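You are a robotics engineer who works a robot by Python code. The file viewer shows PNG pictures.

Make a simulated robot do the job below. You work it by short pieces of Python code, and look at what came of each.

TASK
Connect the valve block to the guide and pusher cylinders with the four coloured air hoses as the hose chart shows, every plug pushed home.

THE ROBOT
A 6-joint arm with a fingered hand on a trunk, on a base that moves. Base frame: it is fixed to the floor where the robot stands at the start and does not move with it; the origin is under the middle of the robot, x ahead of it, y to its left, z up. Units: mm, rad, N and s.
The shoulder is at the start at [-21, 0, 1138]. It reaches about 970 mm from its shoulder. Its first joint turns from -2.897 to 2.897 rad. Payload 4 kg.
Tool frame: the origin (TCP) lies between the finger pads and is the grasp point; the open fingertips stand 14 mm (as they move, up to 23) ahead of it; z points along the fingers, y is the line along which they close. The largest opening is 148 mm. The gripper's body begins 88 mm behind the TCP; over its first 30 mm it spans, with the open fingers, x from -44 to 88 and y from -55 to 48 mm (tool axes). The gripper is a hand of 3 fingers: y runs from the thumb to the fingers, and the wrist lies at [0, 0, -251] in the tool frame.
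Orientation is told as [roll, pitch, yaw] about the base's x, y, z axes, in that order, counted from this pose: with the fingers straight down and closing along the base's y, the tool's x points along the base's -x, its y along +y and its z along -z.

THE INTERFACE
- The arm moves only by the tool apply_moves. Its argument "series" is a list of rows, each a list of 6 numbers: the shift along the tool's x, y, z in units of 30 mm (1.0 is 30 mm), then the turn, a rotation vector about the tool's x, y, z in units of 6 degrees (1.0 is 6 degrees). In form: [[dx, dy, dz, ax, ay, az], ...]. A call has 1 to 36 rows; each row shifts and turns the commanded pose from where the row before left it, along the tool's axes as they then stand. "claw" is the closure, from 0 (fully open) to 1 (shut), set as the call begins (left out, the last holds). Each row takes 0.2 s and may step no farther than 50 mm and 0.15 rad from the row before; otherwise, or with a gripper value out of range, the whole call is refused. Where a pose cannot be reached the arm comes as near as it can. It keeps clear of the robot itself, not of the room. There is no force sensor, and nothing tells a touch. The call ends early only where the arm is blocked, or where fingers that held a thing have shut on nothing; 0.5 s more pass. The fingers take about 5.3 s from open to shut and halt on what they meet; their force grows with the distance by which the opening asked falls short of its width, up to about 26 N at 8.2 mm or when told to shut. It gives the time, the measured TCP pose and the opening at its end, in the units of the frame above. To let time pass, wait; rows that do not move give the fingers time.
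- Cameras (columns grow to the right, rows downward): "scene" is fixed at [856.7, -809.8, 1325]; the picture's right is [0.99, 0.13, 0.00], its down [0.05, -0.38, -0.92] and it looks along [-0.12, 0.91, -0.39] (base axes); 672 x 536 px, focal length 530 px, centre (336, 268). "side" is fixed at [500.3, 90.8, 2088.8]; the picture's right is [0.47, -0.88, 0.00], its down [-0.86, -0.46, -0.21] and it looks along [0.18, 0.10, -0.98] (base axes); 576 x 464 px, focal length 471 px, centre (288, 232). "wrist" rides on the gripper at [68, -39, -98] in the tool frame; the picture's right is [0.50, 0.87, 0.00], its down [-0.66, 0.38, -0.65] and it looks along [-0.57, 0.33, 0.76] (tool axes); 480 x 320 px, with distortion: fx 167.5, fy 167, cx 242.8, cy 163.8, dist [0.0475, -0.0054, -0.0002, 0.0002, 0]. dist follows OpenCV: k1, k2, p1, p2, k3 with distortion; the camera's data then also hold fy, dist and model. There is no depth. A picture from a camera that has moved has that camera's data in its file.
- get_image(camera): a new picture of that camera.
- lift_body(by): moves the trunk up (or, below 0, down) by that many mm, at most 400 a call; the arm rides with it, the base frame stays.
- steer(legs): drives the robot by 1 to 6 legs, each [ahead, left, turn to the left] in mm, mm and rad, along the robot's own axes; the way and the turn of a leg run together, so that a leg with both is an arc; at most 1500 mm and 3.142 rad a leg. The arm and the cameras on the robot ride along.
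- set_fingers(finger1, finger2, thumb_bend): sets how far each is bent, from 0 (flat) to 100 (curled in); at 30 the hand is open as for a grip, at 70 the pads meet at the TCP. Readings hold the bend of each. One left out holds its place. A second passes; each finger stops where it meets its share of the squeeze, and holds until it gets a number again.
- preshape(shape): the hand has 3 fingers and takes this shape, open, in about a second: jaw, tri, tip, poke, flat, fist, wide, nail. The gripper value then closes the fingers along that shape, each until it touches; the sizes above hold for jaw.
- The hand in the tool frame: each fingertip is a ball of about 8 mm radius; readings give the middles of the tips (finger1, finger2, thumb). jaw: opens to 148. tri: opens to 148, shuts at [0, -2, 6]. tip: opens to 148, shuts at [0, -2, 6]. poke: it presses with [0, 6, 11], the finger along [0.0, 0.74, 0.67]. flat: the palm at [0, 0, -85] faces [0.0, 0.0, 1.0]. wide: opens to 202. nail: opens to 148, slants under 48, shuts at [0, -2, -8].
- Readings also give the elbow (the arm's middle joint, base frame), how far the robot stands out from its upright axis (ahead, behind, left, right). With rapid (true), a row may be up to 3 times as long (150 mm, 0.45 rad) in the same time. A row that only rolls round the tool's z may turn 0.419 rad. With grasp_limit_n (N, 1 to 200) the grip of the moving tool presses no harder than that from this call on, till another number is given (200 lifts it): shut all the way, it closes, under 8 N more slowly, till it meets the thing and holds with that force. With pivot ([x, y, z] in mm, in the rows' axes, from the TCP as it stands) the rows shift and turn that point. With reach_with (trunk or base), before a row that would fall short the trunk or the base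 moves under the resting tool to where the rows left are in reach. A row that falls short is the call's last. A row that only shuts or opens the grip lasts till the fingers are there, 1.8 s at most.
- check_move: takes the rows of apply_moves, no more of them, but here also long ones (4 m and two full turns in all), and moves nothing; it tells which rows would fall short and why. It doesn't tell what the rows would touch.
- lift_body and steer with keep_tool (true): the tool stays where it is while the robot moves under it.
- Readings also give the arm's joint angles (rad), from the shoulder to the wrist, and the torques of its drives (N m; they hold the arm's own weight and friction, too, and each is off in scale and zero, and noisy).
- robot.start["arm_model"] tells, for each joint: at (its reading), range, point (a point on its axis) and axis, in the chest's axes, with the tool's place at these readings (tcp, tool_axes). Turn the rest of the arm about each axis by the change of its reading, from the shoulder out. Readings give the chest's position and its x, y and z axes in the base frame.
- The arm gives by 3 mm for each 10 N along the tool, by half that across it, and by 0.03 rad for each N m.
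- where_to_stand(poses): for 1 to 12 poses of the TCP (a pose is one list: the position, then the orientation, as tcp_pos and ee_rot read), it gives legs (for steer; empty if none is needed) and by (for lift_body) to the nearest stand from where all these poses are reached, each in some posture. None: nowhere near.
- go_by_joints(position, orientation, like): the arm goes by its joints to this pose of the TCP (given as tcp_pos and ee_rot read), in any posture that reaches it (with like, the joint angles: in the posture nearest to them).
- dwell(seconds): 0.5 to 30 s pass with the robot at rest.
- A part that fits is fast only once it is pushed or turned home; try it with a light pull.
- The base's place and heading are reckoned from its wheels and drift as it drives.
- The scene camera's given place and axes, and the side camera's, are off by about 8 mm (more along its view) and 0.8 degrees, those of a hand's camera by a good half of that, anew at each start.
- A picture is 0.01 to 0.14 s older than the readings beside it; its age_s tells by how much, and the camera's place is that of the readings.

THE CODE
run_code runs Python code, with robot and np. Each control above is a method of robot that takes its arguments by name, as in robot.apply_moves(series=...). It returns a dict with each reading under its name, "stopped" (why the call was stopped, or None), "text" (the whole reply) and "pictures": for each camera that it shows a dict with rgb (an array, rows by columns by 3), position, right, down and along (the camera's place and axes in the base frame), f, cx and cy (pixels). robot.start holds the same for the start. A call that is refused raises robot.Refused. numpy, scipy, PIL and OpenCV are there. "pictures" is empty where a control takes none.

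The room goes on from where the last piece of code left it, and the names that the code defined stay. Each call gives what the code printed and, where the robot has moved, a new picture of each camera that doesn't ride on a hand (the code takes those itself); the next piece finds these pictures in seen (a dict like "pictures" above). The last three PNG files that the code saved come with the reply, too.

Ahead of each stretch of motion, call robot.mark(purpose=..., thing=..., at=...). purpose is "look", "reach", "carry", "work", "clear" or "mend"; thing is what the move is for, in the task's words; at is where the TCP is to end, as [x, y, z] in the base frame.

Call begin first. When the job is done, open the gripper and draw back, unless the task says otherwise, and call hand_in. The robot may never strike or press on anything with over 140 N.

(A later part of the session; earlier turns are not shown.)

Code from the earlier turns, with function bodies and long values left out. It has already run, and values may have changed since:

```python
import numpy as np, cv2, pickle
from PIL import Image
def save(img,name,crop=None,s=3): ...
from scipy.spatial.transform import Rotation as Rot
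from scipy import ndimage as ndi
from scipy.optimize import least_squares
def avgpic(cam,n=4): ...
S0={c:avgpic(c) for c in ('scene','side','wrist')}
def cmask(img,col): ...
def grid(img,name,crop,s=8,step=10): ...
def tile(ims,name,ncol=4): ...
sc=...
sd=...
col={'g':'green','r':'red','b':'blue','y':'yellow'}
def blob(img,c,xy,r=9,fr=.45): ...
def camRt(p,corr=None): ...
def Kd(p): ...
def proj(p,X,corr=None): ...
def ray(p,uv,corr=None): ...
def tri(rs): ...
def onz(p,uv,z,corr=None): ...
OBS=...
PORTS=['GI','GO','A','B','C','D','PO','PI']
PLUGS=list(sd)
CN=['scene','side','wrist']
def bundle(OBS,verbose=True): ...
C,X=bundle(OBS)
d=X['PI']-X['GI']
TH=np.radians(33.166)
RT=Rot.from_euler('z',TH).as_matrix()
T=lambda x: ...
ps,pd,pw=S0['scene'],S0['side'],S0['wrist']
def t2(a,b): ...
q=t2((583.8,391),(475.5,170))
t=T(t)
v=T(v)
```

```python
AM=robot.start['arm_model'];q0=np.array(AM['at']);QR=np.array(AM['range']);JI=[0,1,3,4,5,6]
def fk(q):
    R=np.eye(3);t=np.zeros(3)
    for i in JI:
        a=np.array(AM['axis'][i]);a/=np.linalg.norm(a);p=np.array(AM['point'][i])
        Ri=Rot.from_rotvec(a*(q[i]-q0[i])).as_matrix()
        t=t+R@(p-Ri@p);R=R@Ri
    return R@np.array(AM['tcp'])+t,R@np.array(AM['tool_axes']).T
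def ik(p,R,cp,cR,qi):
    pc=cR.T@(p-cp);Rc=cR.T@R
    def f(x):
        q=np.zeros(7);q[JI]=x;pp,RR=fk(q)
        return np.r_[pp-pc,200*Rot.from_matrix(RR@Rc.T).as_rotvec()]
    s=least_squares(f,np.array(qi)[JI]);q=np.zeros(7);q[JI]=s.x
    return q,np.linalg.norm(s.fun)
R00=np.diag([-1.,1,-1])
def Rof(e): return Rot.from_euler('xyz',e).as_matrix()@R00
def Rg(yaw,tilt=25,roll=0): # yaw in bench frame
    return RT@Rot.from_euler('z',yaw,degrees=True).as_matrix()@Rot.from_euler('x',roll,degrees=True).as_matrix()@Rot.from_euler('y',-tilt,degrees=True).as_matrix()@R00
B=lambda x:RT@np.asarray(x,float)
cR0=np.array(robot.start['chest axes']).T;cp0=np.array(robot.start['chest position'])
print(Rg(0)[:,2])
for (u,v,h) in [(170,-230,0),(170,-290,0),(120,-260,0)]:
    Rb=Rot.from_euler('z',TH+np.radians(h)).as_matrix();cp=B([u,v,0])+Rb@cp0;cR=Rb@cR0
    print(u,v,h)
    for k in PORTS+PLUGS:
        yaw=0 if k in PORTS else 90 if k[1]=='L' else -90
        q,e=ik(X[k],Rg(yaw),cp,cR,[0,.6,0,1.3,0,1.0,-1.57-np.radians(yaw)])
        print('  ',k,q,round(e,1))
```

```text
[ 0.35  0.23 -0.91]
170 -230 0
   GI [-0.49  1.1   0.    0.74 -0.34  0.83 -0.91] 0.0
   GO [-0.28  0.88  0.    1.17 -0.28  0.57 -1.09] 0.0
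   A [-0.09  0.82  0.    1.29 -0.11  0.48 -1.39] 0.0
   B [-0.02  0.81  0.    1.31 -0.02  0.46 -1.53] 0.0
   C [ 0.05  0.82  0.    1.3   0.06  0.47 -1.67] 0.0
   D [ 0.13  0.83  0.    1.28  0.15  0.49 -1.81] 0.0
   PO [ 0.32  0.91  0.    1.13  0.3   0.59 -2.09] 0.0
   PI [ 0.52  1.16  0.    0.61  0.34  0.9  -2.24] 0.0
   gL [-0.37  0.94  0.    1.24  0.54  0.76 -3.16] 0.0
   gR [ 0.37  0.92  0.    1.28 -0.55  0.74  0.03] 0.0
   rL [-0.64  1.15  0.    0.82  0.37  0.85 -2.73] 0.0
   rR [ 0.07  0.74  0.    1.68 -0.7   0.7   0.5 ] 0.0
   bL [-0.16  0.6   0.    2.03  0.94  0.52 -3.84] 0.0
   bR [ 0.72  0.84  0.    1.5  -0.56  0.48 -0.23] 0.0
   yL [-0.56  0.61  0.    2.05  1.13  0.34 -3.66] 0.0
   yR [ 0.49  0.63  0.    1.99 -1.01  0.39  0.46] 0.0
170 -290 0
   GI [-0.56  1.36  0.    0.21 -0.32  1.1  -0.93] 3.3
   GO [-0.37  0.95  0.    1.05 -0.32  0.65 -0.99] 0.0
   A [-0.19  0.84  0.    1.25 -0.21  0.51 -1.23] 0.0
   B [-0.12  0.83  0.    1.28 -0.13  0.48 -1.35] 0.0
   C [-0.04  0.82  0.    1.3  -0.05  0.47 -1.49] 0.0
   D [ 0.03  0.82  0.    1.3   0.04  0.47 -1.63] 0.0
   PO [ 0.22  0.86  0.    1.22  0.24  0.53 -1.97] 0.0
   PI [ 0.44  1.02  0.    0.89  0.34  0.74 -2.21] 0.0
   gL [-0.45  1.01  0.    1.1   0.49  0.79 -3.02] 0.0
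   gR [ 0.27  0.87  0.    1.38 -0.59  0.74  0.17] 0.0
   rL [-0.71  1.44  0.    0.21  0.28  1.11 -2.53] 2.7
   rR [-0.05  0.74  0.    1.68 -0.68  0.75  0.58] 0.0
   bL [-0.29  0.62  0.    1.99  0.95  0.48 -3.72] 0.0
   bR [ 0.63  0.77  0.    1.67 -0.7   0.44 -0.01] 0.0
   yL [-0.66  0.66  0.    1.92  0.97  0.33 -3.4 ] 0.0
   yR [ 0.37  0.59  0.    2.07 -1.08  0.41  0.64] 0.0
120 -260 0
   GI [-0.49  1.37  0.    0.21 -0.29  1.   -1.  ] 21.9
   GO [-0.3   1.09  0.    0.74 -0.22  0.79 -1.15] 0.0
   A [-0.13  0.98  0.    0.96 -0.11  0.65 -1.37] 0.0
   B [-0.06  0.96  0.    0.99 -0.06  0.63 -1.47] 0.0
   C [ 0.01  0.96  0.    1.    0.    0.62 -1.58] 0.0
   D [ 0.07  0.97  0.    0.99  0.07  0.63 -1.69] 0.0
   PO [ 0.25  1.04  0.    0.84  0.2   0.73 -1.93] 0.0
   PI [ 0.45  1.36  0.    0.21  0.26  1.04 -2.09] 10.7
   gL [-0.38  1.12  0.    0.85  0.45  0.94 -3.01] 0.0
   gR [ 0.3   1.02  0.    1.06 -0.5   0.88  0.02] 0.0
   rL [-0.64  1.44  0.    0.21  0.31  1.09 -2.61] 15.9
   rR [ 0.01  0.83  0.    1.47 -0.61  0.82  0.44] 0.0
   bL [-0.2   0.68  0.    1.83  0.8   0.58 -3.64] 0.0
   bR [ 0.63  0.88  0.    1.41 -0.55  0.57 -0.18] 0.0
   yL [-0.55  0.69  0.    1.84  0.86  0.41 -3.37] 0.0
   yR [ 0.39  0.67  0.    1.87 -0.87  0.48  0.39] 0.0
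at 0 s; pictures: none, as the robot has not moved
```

```python
goal=B([190,-235,0])[:2];x0,y0,h0=robot.start['robot x, y, heading']
dth=TH-h0;dl=Rot.from_euler('z',-h0).as_matrix()[:2,:2]@(goal-[x0,y0])
V=np.array([[np.sin(dth),-(1-np.cos(dth))],[1-np.cos(dth),np.sin(dth)]])/dth
al=np.linalg.solve(V,dl);print(al,dth)
robot.mark(purpose='reach',thing='green hose',at=list(map(float,B([190+391,-235-121,1197]))))
r=robot.steer(legs=[[float(al[0]),float(al[1]),float(dth)]])
print(r['text']);last=r
W1=avgpic('wrist');print({k:v for k,v in W1.items() if k!='rgb'})
im=W1['rgb'].copy()
g=grid(im,None,(60,100,440,280),4,20)
for k in PORTS+PLUGS:
    uv=proj(W1,X[k],C['wrist']);cv2.circle(g,(int((uv[0]-60+.5)*4),int((uv[1]-100+.5)*4)),3,(255,0,0),-1)
Image.fromarray(g).save('a.png')
```

```text
[ 256.12 -173.3 ] 0.5758558997164392
time_s: 2.5
tcp_pos: [682.5, 12.8, 1196.3]
ee_rot: [0.001, 0.0, 0.561]
grip_width: 147.9
shape: jaw
bend: [30.0, 30.0, 30.0]
fingertips: [[71.2, 41.1, 5.0], [-70.4, 41.4, 5.7], [0.3, -81.5, 5.6]]
joint angles: [0.316, 0.007, 0.0, 1.724, 0.038, 1.297, -1.895]
joint torques: [0.37, -11.38, 0.24, -5.53, -0.02, 0.02, -0.05]
elbow: [350.6, -69.2, 1504.6]
trunk travel left (down, up): [-286.0, 31.0]
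robot x, y, heading: [290.4, -91.6, 0.557]
stands out: [471.0, 269.0, 349.0, 260.0]
chest position: [247.7, -118.3, 1140.7]
chest axes: [[0.8409, 0.5278, -0.1197], [-0.5316, 0.847, 0.0001], [0.1015, 0.0635, 0.9928]]
noise 2.435602827081341
{'position': array([ 646.2,  -56.7, 1294.7]), 'right': array([-0.88,  0.47,  0.  ]), 'down': array([0.35, 0.67, 0.65]), 'along': array([ 0.31,  0.58, -0.76]), 'f': 167.5, 'cx': 242.8, 'cy': 163.8, 'fy': 167.0, 'dist': array([ 0.05, -0.01, -0.  ,  0.  ,  0.  ]), 'model': 'radial', 'age_s': 0.106}
at 2 s; pictures: scene, side, a.png
```

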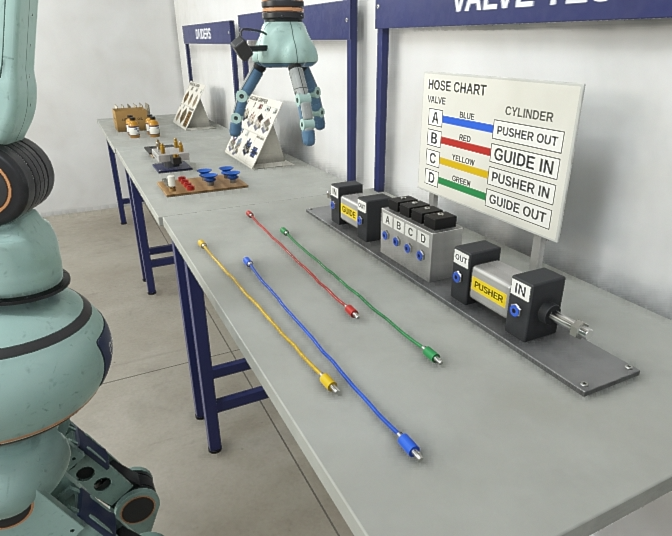

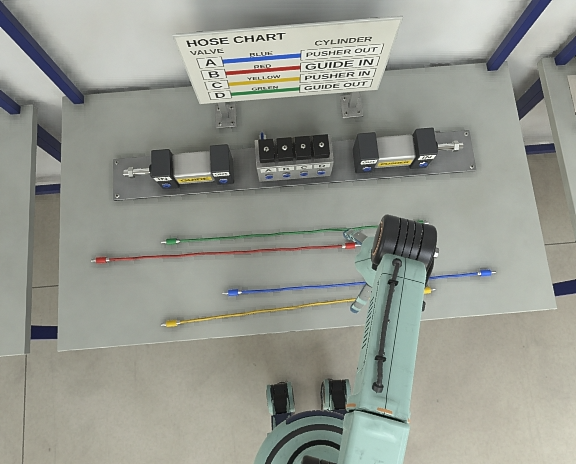

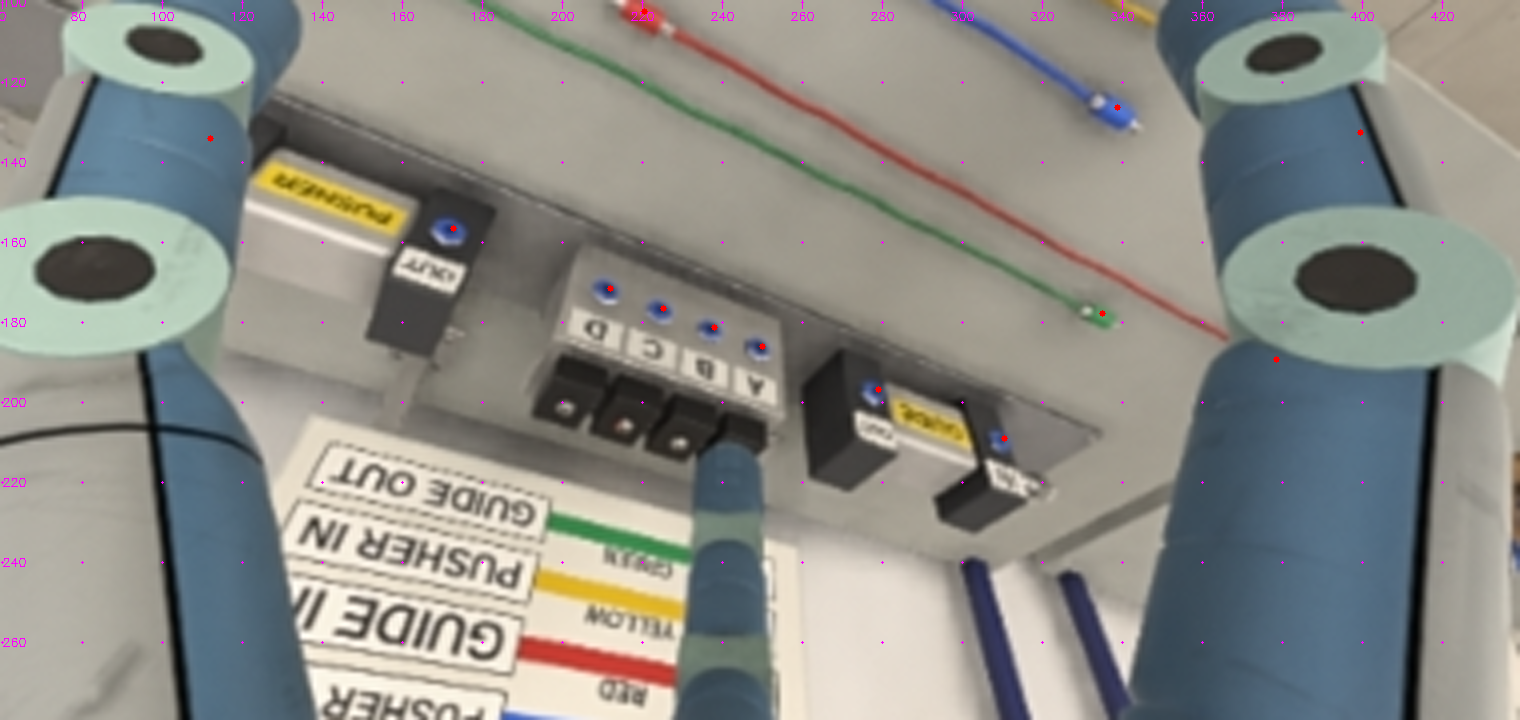

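```python
from scipy.interpolate import PchipInterpolator
from scipy.spatial.transform import RotationSpline
RZ=lambda d:Rot.from_euler('z',d,degrees=True).as_matrix()
def Rg(yaw,tilt=25,roll=0):
    return RT@RZ(yaw)@Rot.from_euler('x',roll,degrees=True).as_matrix()@Rot.from_euler('y',-tilt,degrees=True).as_matrix()@RZ(-60)@R00
def meas(r=None):
    r=r or last
    return np.array(r['tcp_pos']),Rof(r['ee_rot'])
cmd=list(meas());LOG=[]
def plan(wps,v=36,w=.125,nmin=2):
    P=np.array([cmd[0]]+[p for p,R in wps]);Rs=Rot.from_matrix([cmd[1]]+[R for p,R in wps])
    rv=(Rs*Rs[len(P)//2].inv()).as_rotvec() if len(P)>2 else (Rs*Rs[0].inv()).as_rotvec();Rm=Rs[len(P)//2] if len(P)>2 else Rs[0]
    s=np.r_[0,np.cumsum(np.maximum(np.linalg.norm(np.diff(P,axis=0),axis=1)/v,np.linalg.norm(np.diff(rv,axis=0),axis=1)/w)+1e-6)]
    f=PchipInterpolator(s,np.c_[P@RT,rv]);ss=np.linspace(0,s[-1],600);Y=f(ss);dY=np.diff(Y,axis=0)
    L=np.r_[0,np.cumsum(np.maximum(np.linalg.norm(dY[:,:3],axis=1)/v,np.linalg.norm(dY[:,3:],axis=1)/w)+1e-12)]
    n=nmin
    while True:
        k=np.arange(n);st=np.minimum(1,np.minimum((k+1)/2.5,(n-k)/3.))
        if st.sum()>=L[-1]:break
        n+=1
    Y=f(np.interp(np.cumsum(st)/st.sum()*L[-1],L,ss))
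    return [(RT@y[:3],(Rot.from_rotvec(y[3:])*Rm).as_matrix()) for y in Y]
def rows_of(path):
    p,R=cmd;rows=[]
    for p1,R1 in path:
        rows.append([float(x) for x in np.r_[R.T@(p1-p)/30,np.degrees(Rot.from_matrix(R.T@R1).as_rotvec())/6]]);p,R=p1,R1
    return rows
def joints(path):
    q=np.array(last['joint angles']);cp=np.array(last['chest position']);cR=np.array(last['chest axes']).T;Q=[q];E=[]
    for p,R in path:
        q,e=ik(p,R,cp,cR,q);Q.append(q);E.append(e)
    return np.array(Q),max(E)
def go(wps,v=36,w=.125,nmin=2,dry=False,**kw):
    global last,cmd
    path=plan(wps,v,w,nmin);rows=rows_of(path);Q,e=joints(path)
    ok=e<2 and (Q[:,JI]>QR[JI,0]+.02).all() and (Q[:,JI]<QR[JI,1]-.02).all() and np.abs(Q[:,5]).min()>.12
    if dry or not ok:
        print('rows',len(rows),'ikerr',round(e,1),'\n',Q.min(0),Q.max(0),np.abs(np.diff(Q,axis=0)).max(0));print(robot.check_move(series=rows)['text'])
        if not dry: raise RuntimeError('path not ok')
        return
    r=robot.apply_moves(series=rows,**kw);last=r;cmd=list(path[-1]);p,R=meas()
    LOG.append((cmd[0],cmd[1],p,R))
    print('t',r['time_s'],'rows',len(rows),'stopped',r['stopped'],'at',T(p),'err',T(p-cmd[0]),np.degrees(T(Rot.from_matrix(R@cmd[1].T).as_rotvec())),'tq',r['joint torques'])
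    if r['stopped']: cmd=[p,R];print(r['text'])
    return r
def mark(purpose,thing,at): robot.mark(purpose=purpose,thing=thing,at=[float(x) for x in at])
def avgpic(cam,n=4):
    ps=[robot.get_image(camera=cam)['pictures'][cam] for _ in range(n)]
    p=dict(ps[-1]); p['rgb']=np.mean([q['rgb'].astype(float) for q in ps],0).round().astype(np.uint8)
    p['tool']=meas();p['cmd']=tuple(cmd);p['tips']=np.array(last['fingertips'])
    return p
def show(p,name,crop=(90,40,390,260),s=4,step=20,pts=None,corr=None):
    g=grid(p['rgb'],None,crop,s,step)
    if pts is not None:
        for uv in proj(p,np.array(pts),C['wrist'] if corr is None else corr):
            if np.abs(uv).max()<2000: cv2.circle(g,(int((uv[0]-crop[0]+.5)*s),int((uv[1]-crop[1]+.5)*s)),2,(255,0,0),-1)
    if name: Image.fromarray(g).save(name)
    return g
R=Rg(-91);tgt=X['gR']+B([-12,15,75])
mark('reach','green hose plug',tgt)
r=go([(tgt,R)],claw=0.55);print(r['text'])
W2=avgpic('wrist');show(W2,'a.png',(0,0,480,320),3,pts=[X[k] for k in ['gR','PI','PO','s1','s2','bR','yR']])
```

```text
t 7.5 rows 23 stopped None at [ 718.   -545.58  940.4 ] err [ 0.79 -0.57  0.85] [-0.16 -0.2  -0.06] tq [0.24, -22.97, 0.23, -4.84, -0.47, 0.01, 0.02]
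time_s: 7.5
tcp_pos: [899.5, -63.9, 940.4]
ee_rot: [0.388, -0.211, -2.1]
grip_width: 66.8
shape: jaw
bend: [52.0, 52.0, 52.0]
fingertips: [[36.3, 19.6, 5.7], [-36.2, 20.0, 6.2], [-0.3, -41.0, 6.6]]
joint angles: [0.346, 0.703, 0.0, 1.475, -0.546, 0.773, 1.089]
joint torques: [0.24, -22.97, 0.23, -4.84, -0.47, 0.01, 0.02]
elbow: [563.7, -29.0, 1366.9]
joints allow a turn about the tool's z of: [1.92, -4.014]
trunk travel left (down, up): [-286.0, 31.0]
robot x, y, heading: [290.8, -91.6, 0.557]
stands out: [605.0, 269.0, 349.0, 354.0]
chest position: [247.6, -118.5, 1140.7]
chest axes: [[0.8408, 0.528, -0.1193], [-0.5318, 0.8468, 0.0], [0.101, 0.0634, 0.9929]]
at 7 s; pictures: scene, side, a.png
```

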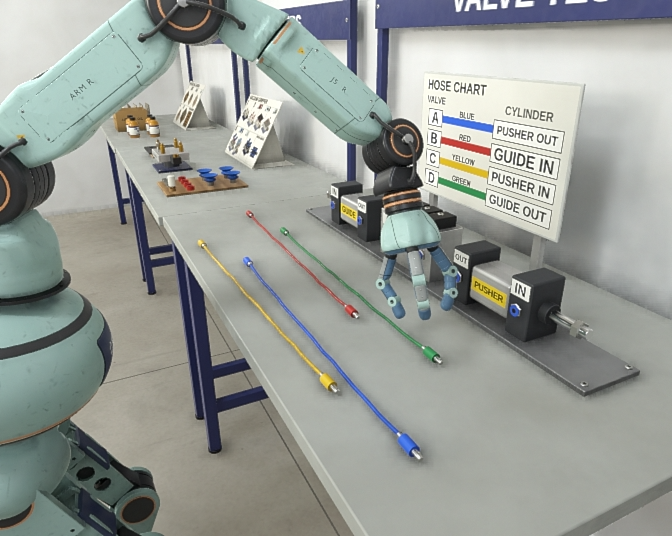

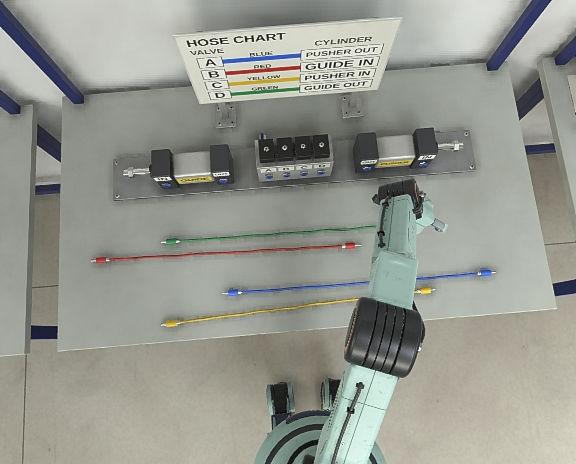

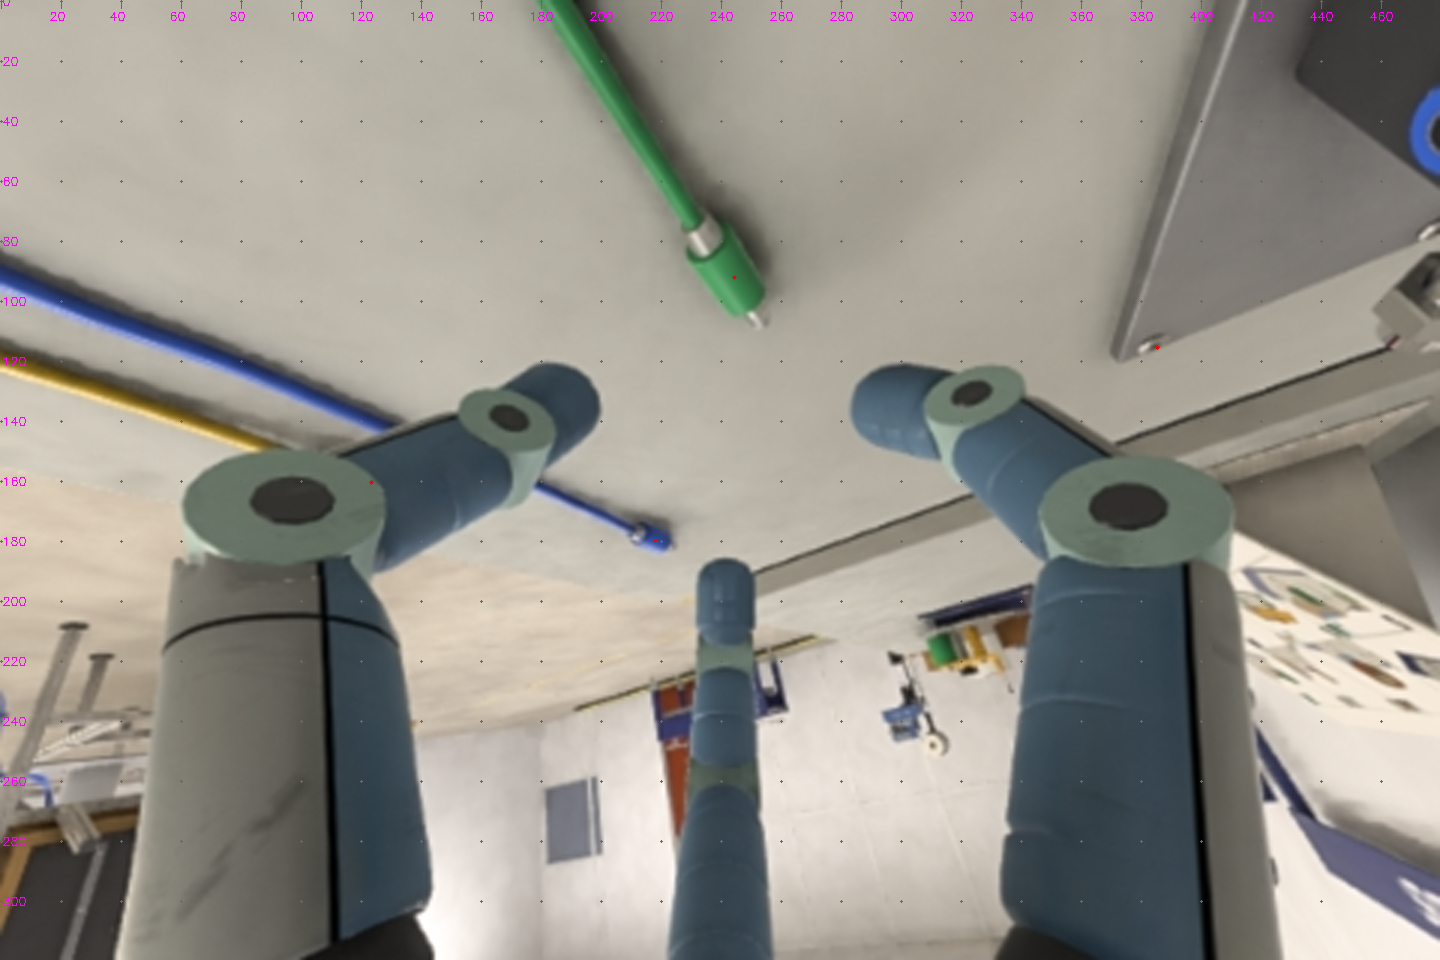

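```python
def fing(**kw):
    global last
    r=robot.set_fingers(**kw);last=r
    print('t',r['time_s'],'bend',r['bend'],'tips',r['fingertips'],'w',r['grip_width'],'stopped',r['stopped'],'err',T(meas()[0]-cmd[0]))
    return r
r=fing(finger1=53,finger2=70,thumb_bend=70);print(r['text'])
W3=avgpic('wrist');S3=avgpic('scene')
tp=W3['tool'][0]+W3['tips']@W3['tool'][1].T
show(W3,'a.png',(80,40,420,320),4,pts=list(tp)+[X['gR']])
show(S3,'b.png',(360,220,500,380),7,10,pts=list(tp)+[X['gR']],corr=C['scene'])
show(W3,'c.png',(210,55,280,120),14,5)
```

```text
t 8.8 bend [53.0, 69.0, 70.0] tips [[34.0, 20.3, 6.5], [-7.9, 5.1, 6.6], [0.1, -7.7, 6.7]] w 29.1 stopped None err [ 1.15 -0.21  1.05]
time_s: 8.8
tcp_pos: [899.6, -63.4, 940.6]
ee_rot: [0.388, -0.211, -2.098]
grip_width: 29.1
shape: fingers
bend: [53.0, 69.0, 70.0]
fingertips: [[34.0, 20.3, 6.5], [-7.9, 5.1, 6.6], [0.1, -7.7, 6.7]]
joint angles: [0.344, 0.703, 0.0, 1.475, -0.546, 0.773, 1.089]
joint torques: [0.76, -22.31, 0.24, -4.95, -0.35, 0.03, 0.0]
elbow: [563.7, -29.0, 1366.9]
trunk travel left (down, up): [-286.0, 31.0]
robot x, y, heading: [290.8, -91.6, 0.557]
stands out: [604.0, 269.0, 349.0, 334.0]
chest position: [247.6, -118.4, 1140.7]
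chest axes: [[0.8408, 0.528, -0.1194], [-0.5318, 0.8468, 0.0], [0.1011, 0.0635, 0.9928]]
at 9 s; pictures: scene, side, a.png, b.png, c.png
```

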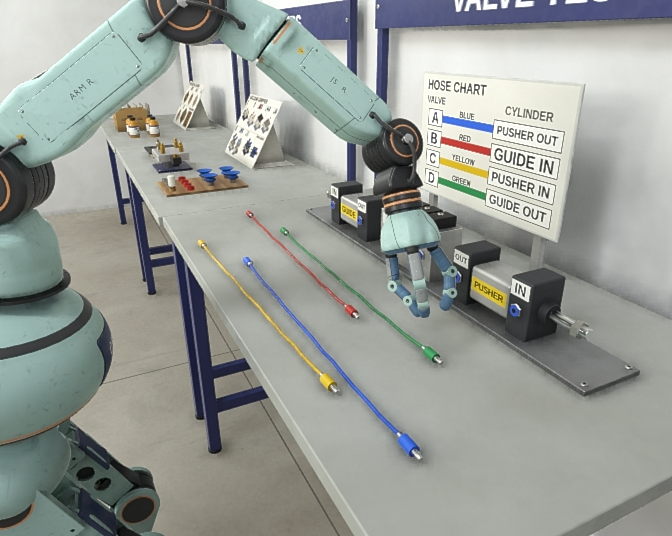

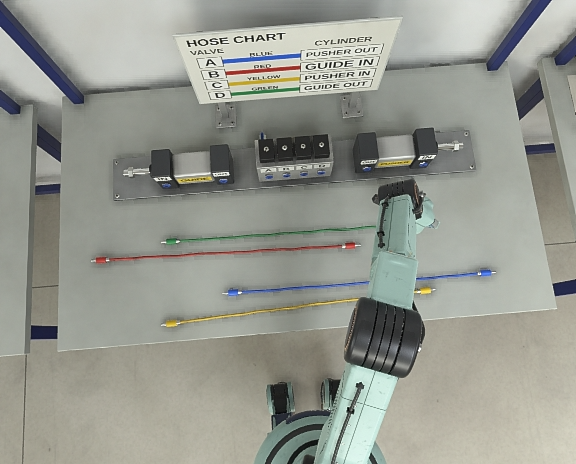

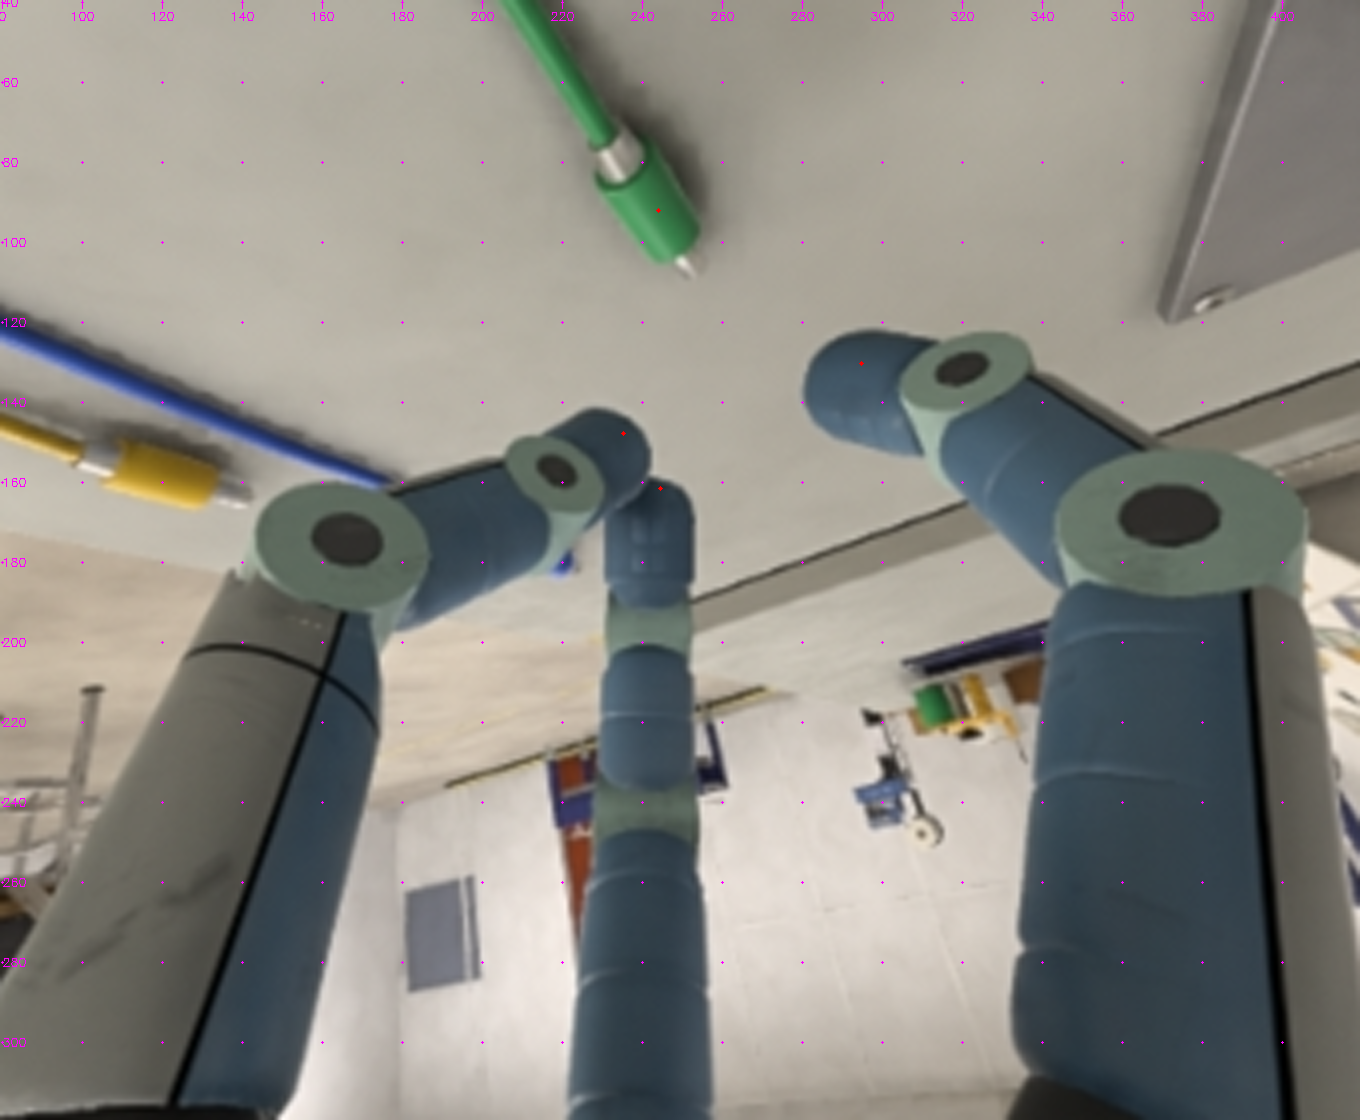

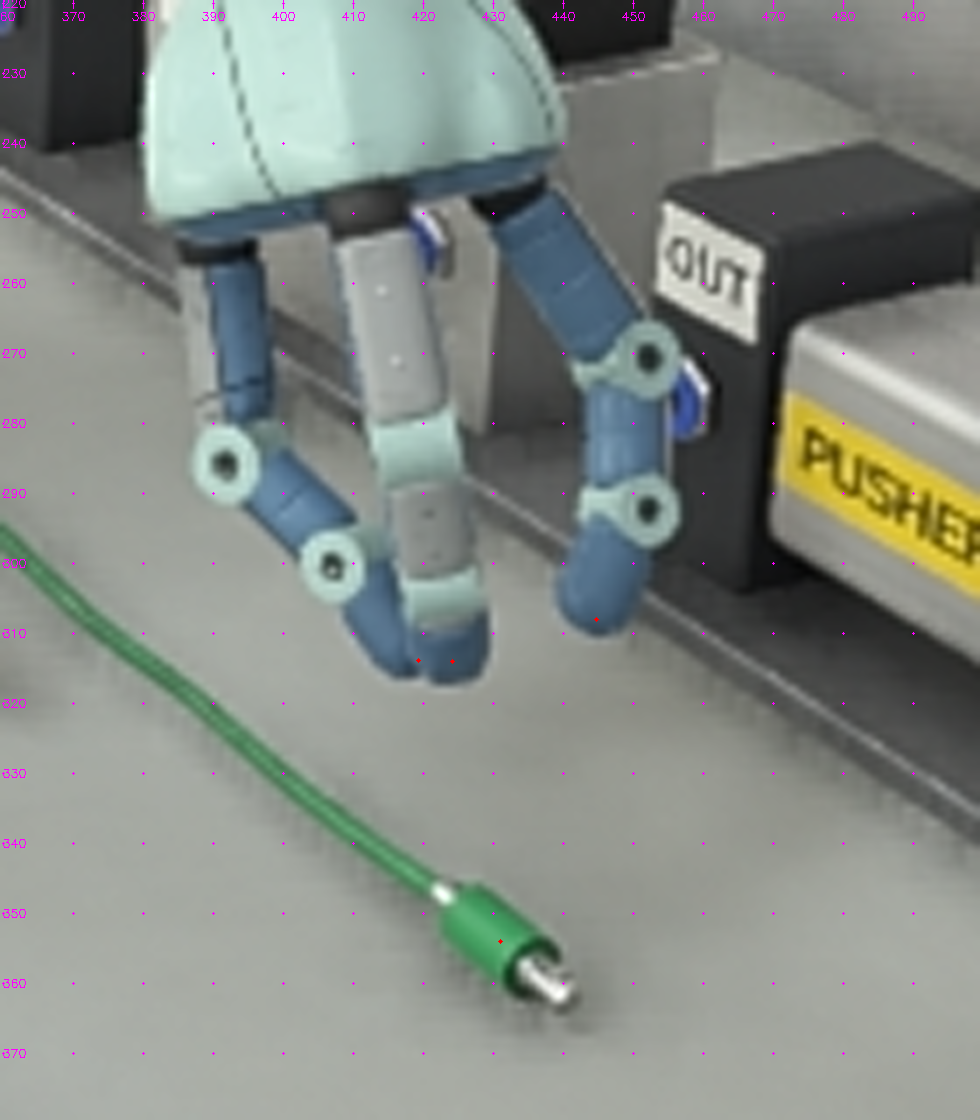

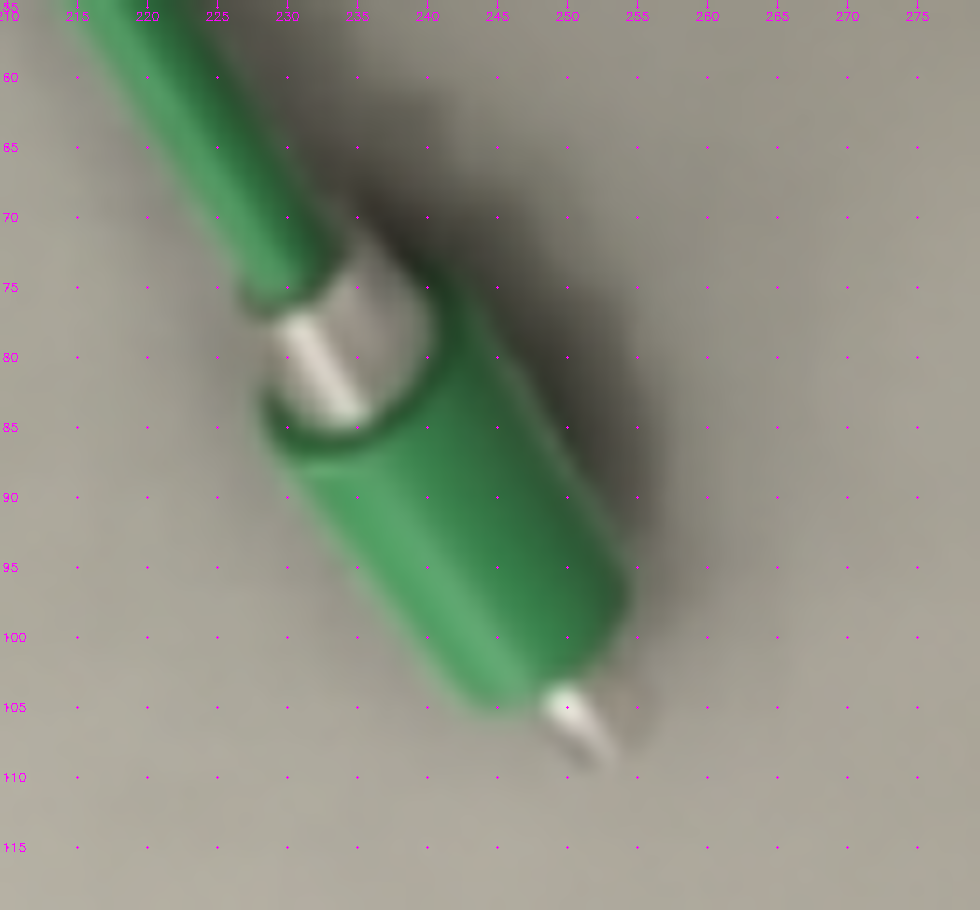

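```python
def tipsW(p):
    P,R=p['tool'];return P+p['tips']@R.T
S0['wrist']['tool']=meas(robot.start);S0['wrist']['tips']=np.array(robot.start['fingertips'])
W1['tool']=(np.array([682.5,12.8,1196.3]),Rof([0.001,0,0.561]));W1['tips']=S0['wrist']['tips']
ims=[]
for p in (S0['wrist'],W2,W3):
    R,t=camRt(p);print(p['tool'][1].T@(t-p['tool'][0]),(p['tool'][1].T@R).T.ravel()*100)
    for x in tipsW(p):
        u,v=proj(p,x,C['wrist']).round().astype(int)
        ims.append(show(p,None,(u-30,v-22,u+30,v+34),8,10,pts=[x]))
tile(ims,'a.png',3)
show(S0['scene'],'b.png',(0,90,140,175),10,5,pts=list(tipsW(S0['wrist'])),corr=C['scene'])
show(W1,'c.png',(90,20,370,230),5,10)
```

```text
[ 67.03 -39.53 -97.23] [ 50.2   86.49   0.02 -65.5   38.04 -65.29 -56.47  32.76  75.75]
[ 67.68 -39.   -97.45] [ 49.98  86.62   0.11 -65.5   37.88 -65.38 -56.67  32.6   75.67]
[ 67.85 -39.01 -97.71] [ 49.94  86.64   0.15 -65.43  37.83 -65.48 -56.79  32.61  75.58]
at 9 s; pictures: a.png, b.png, c.png
```

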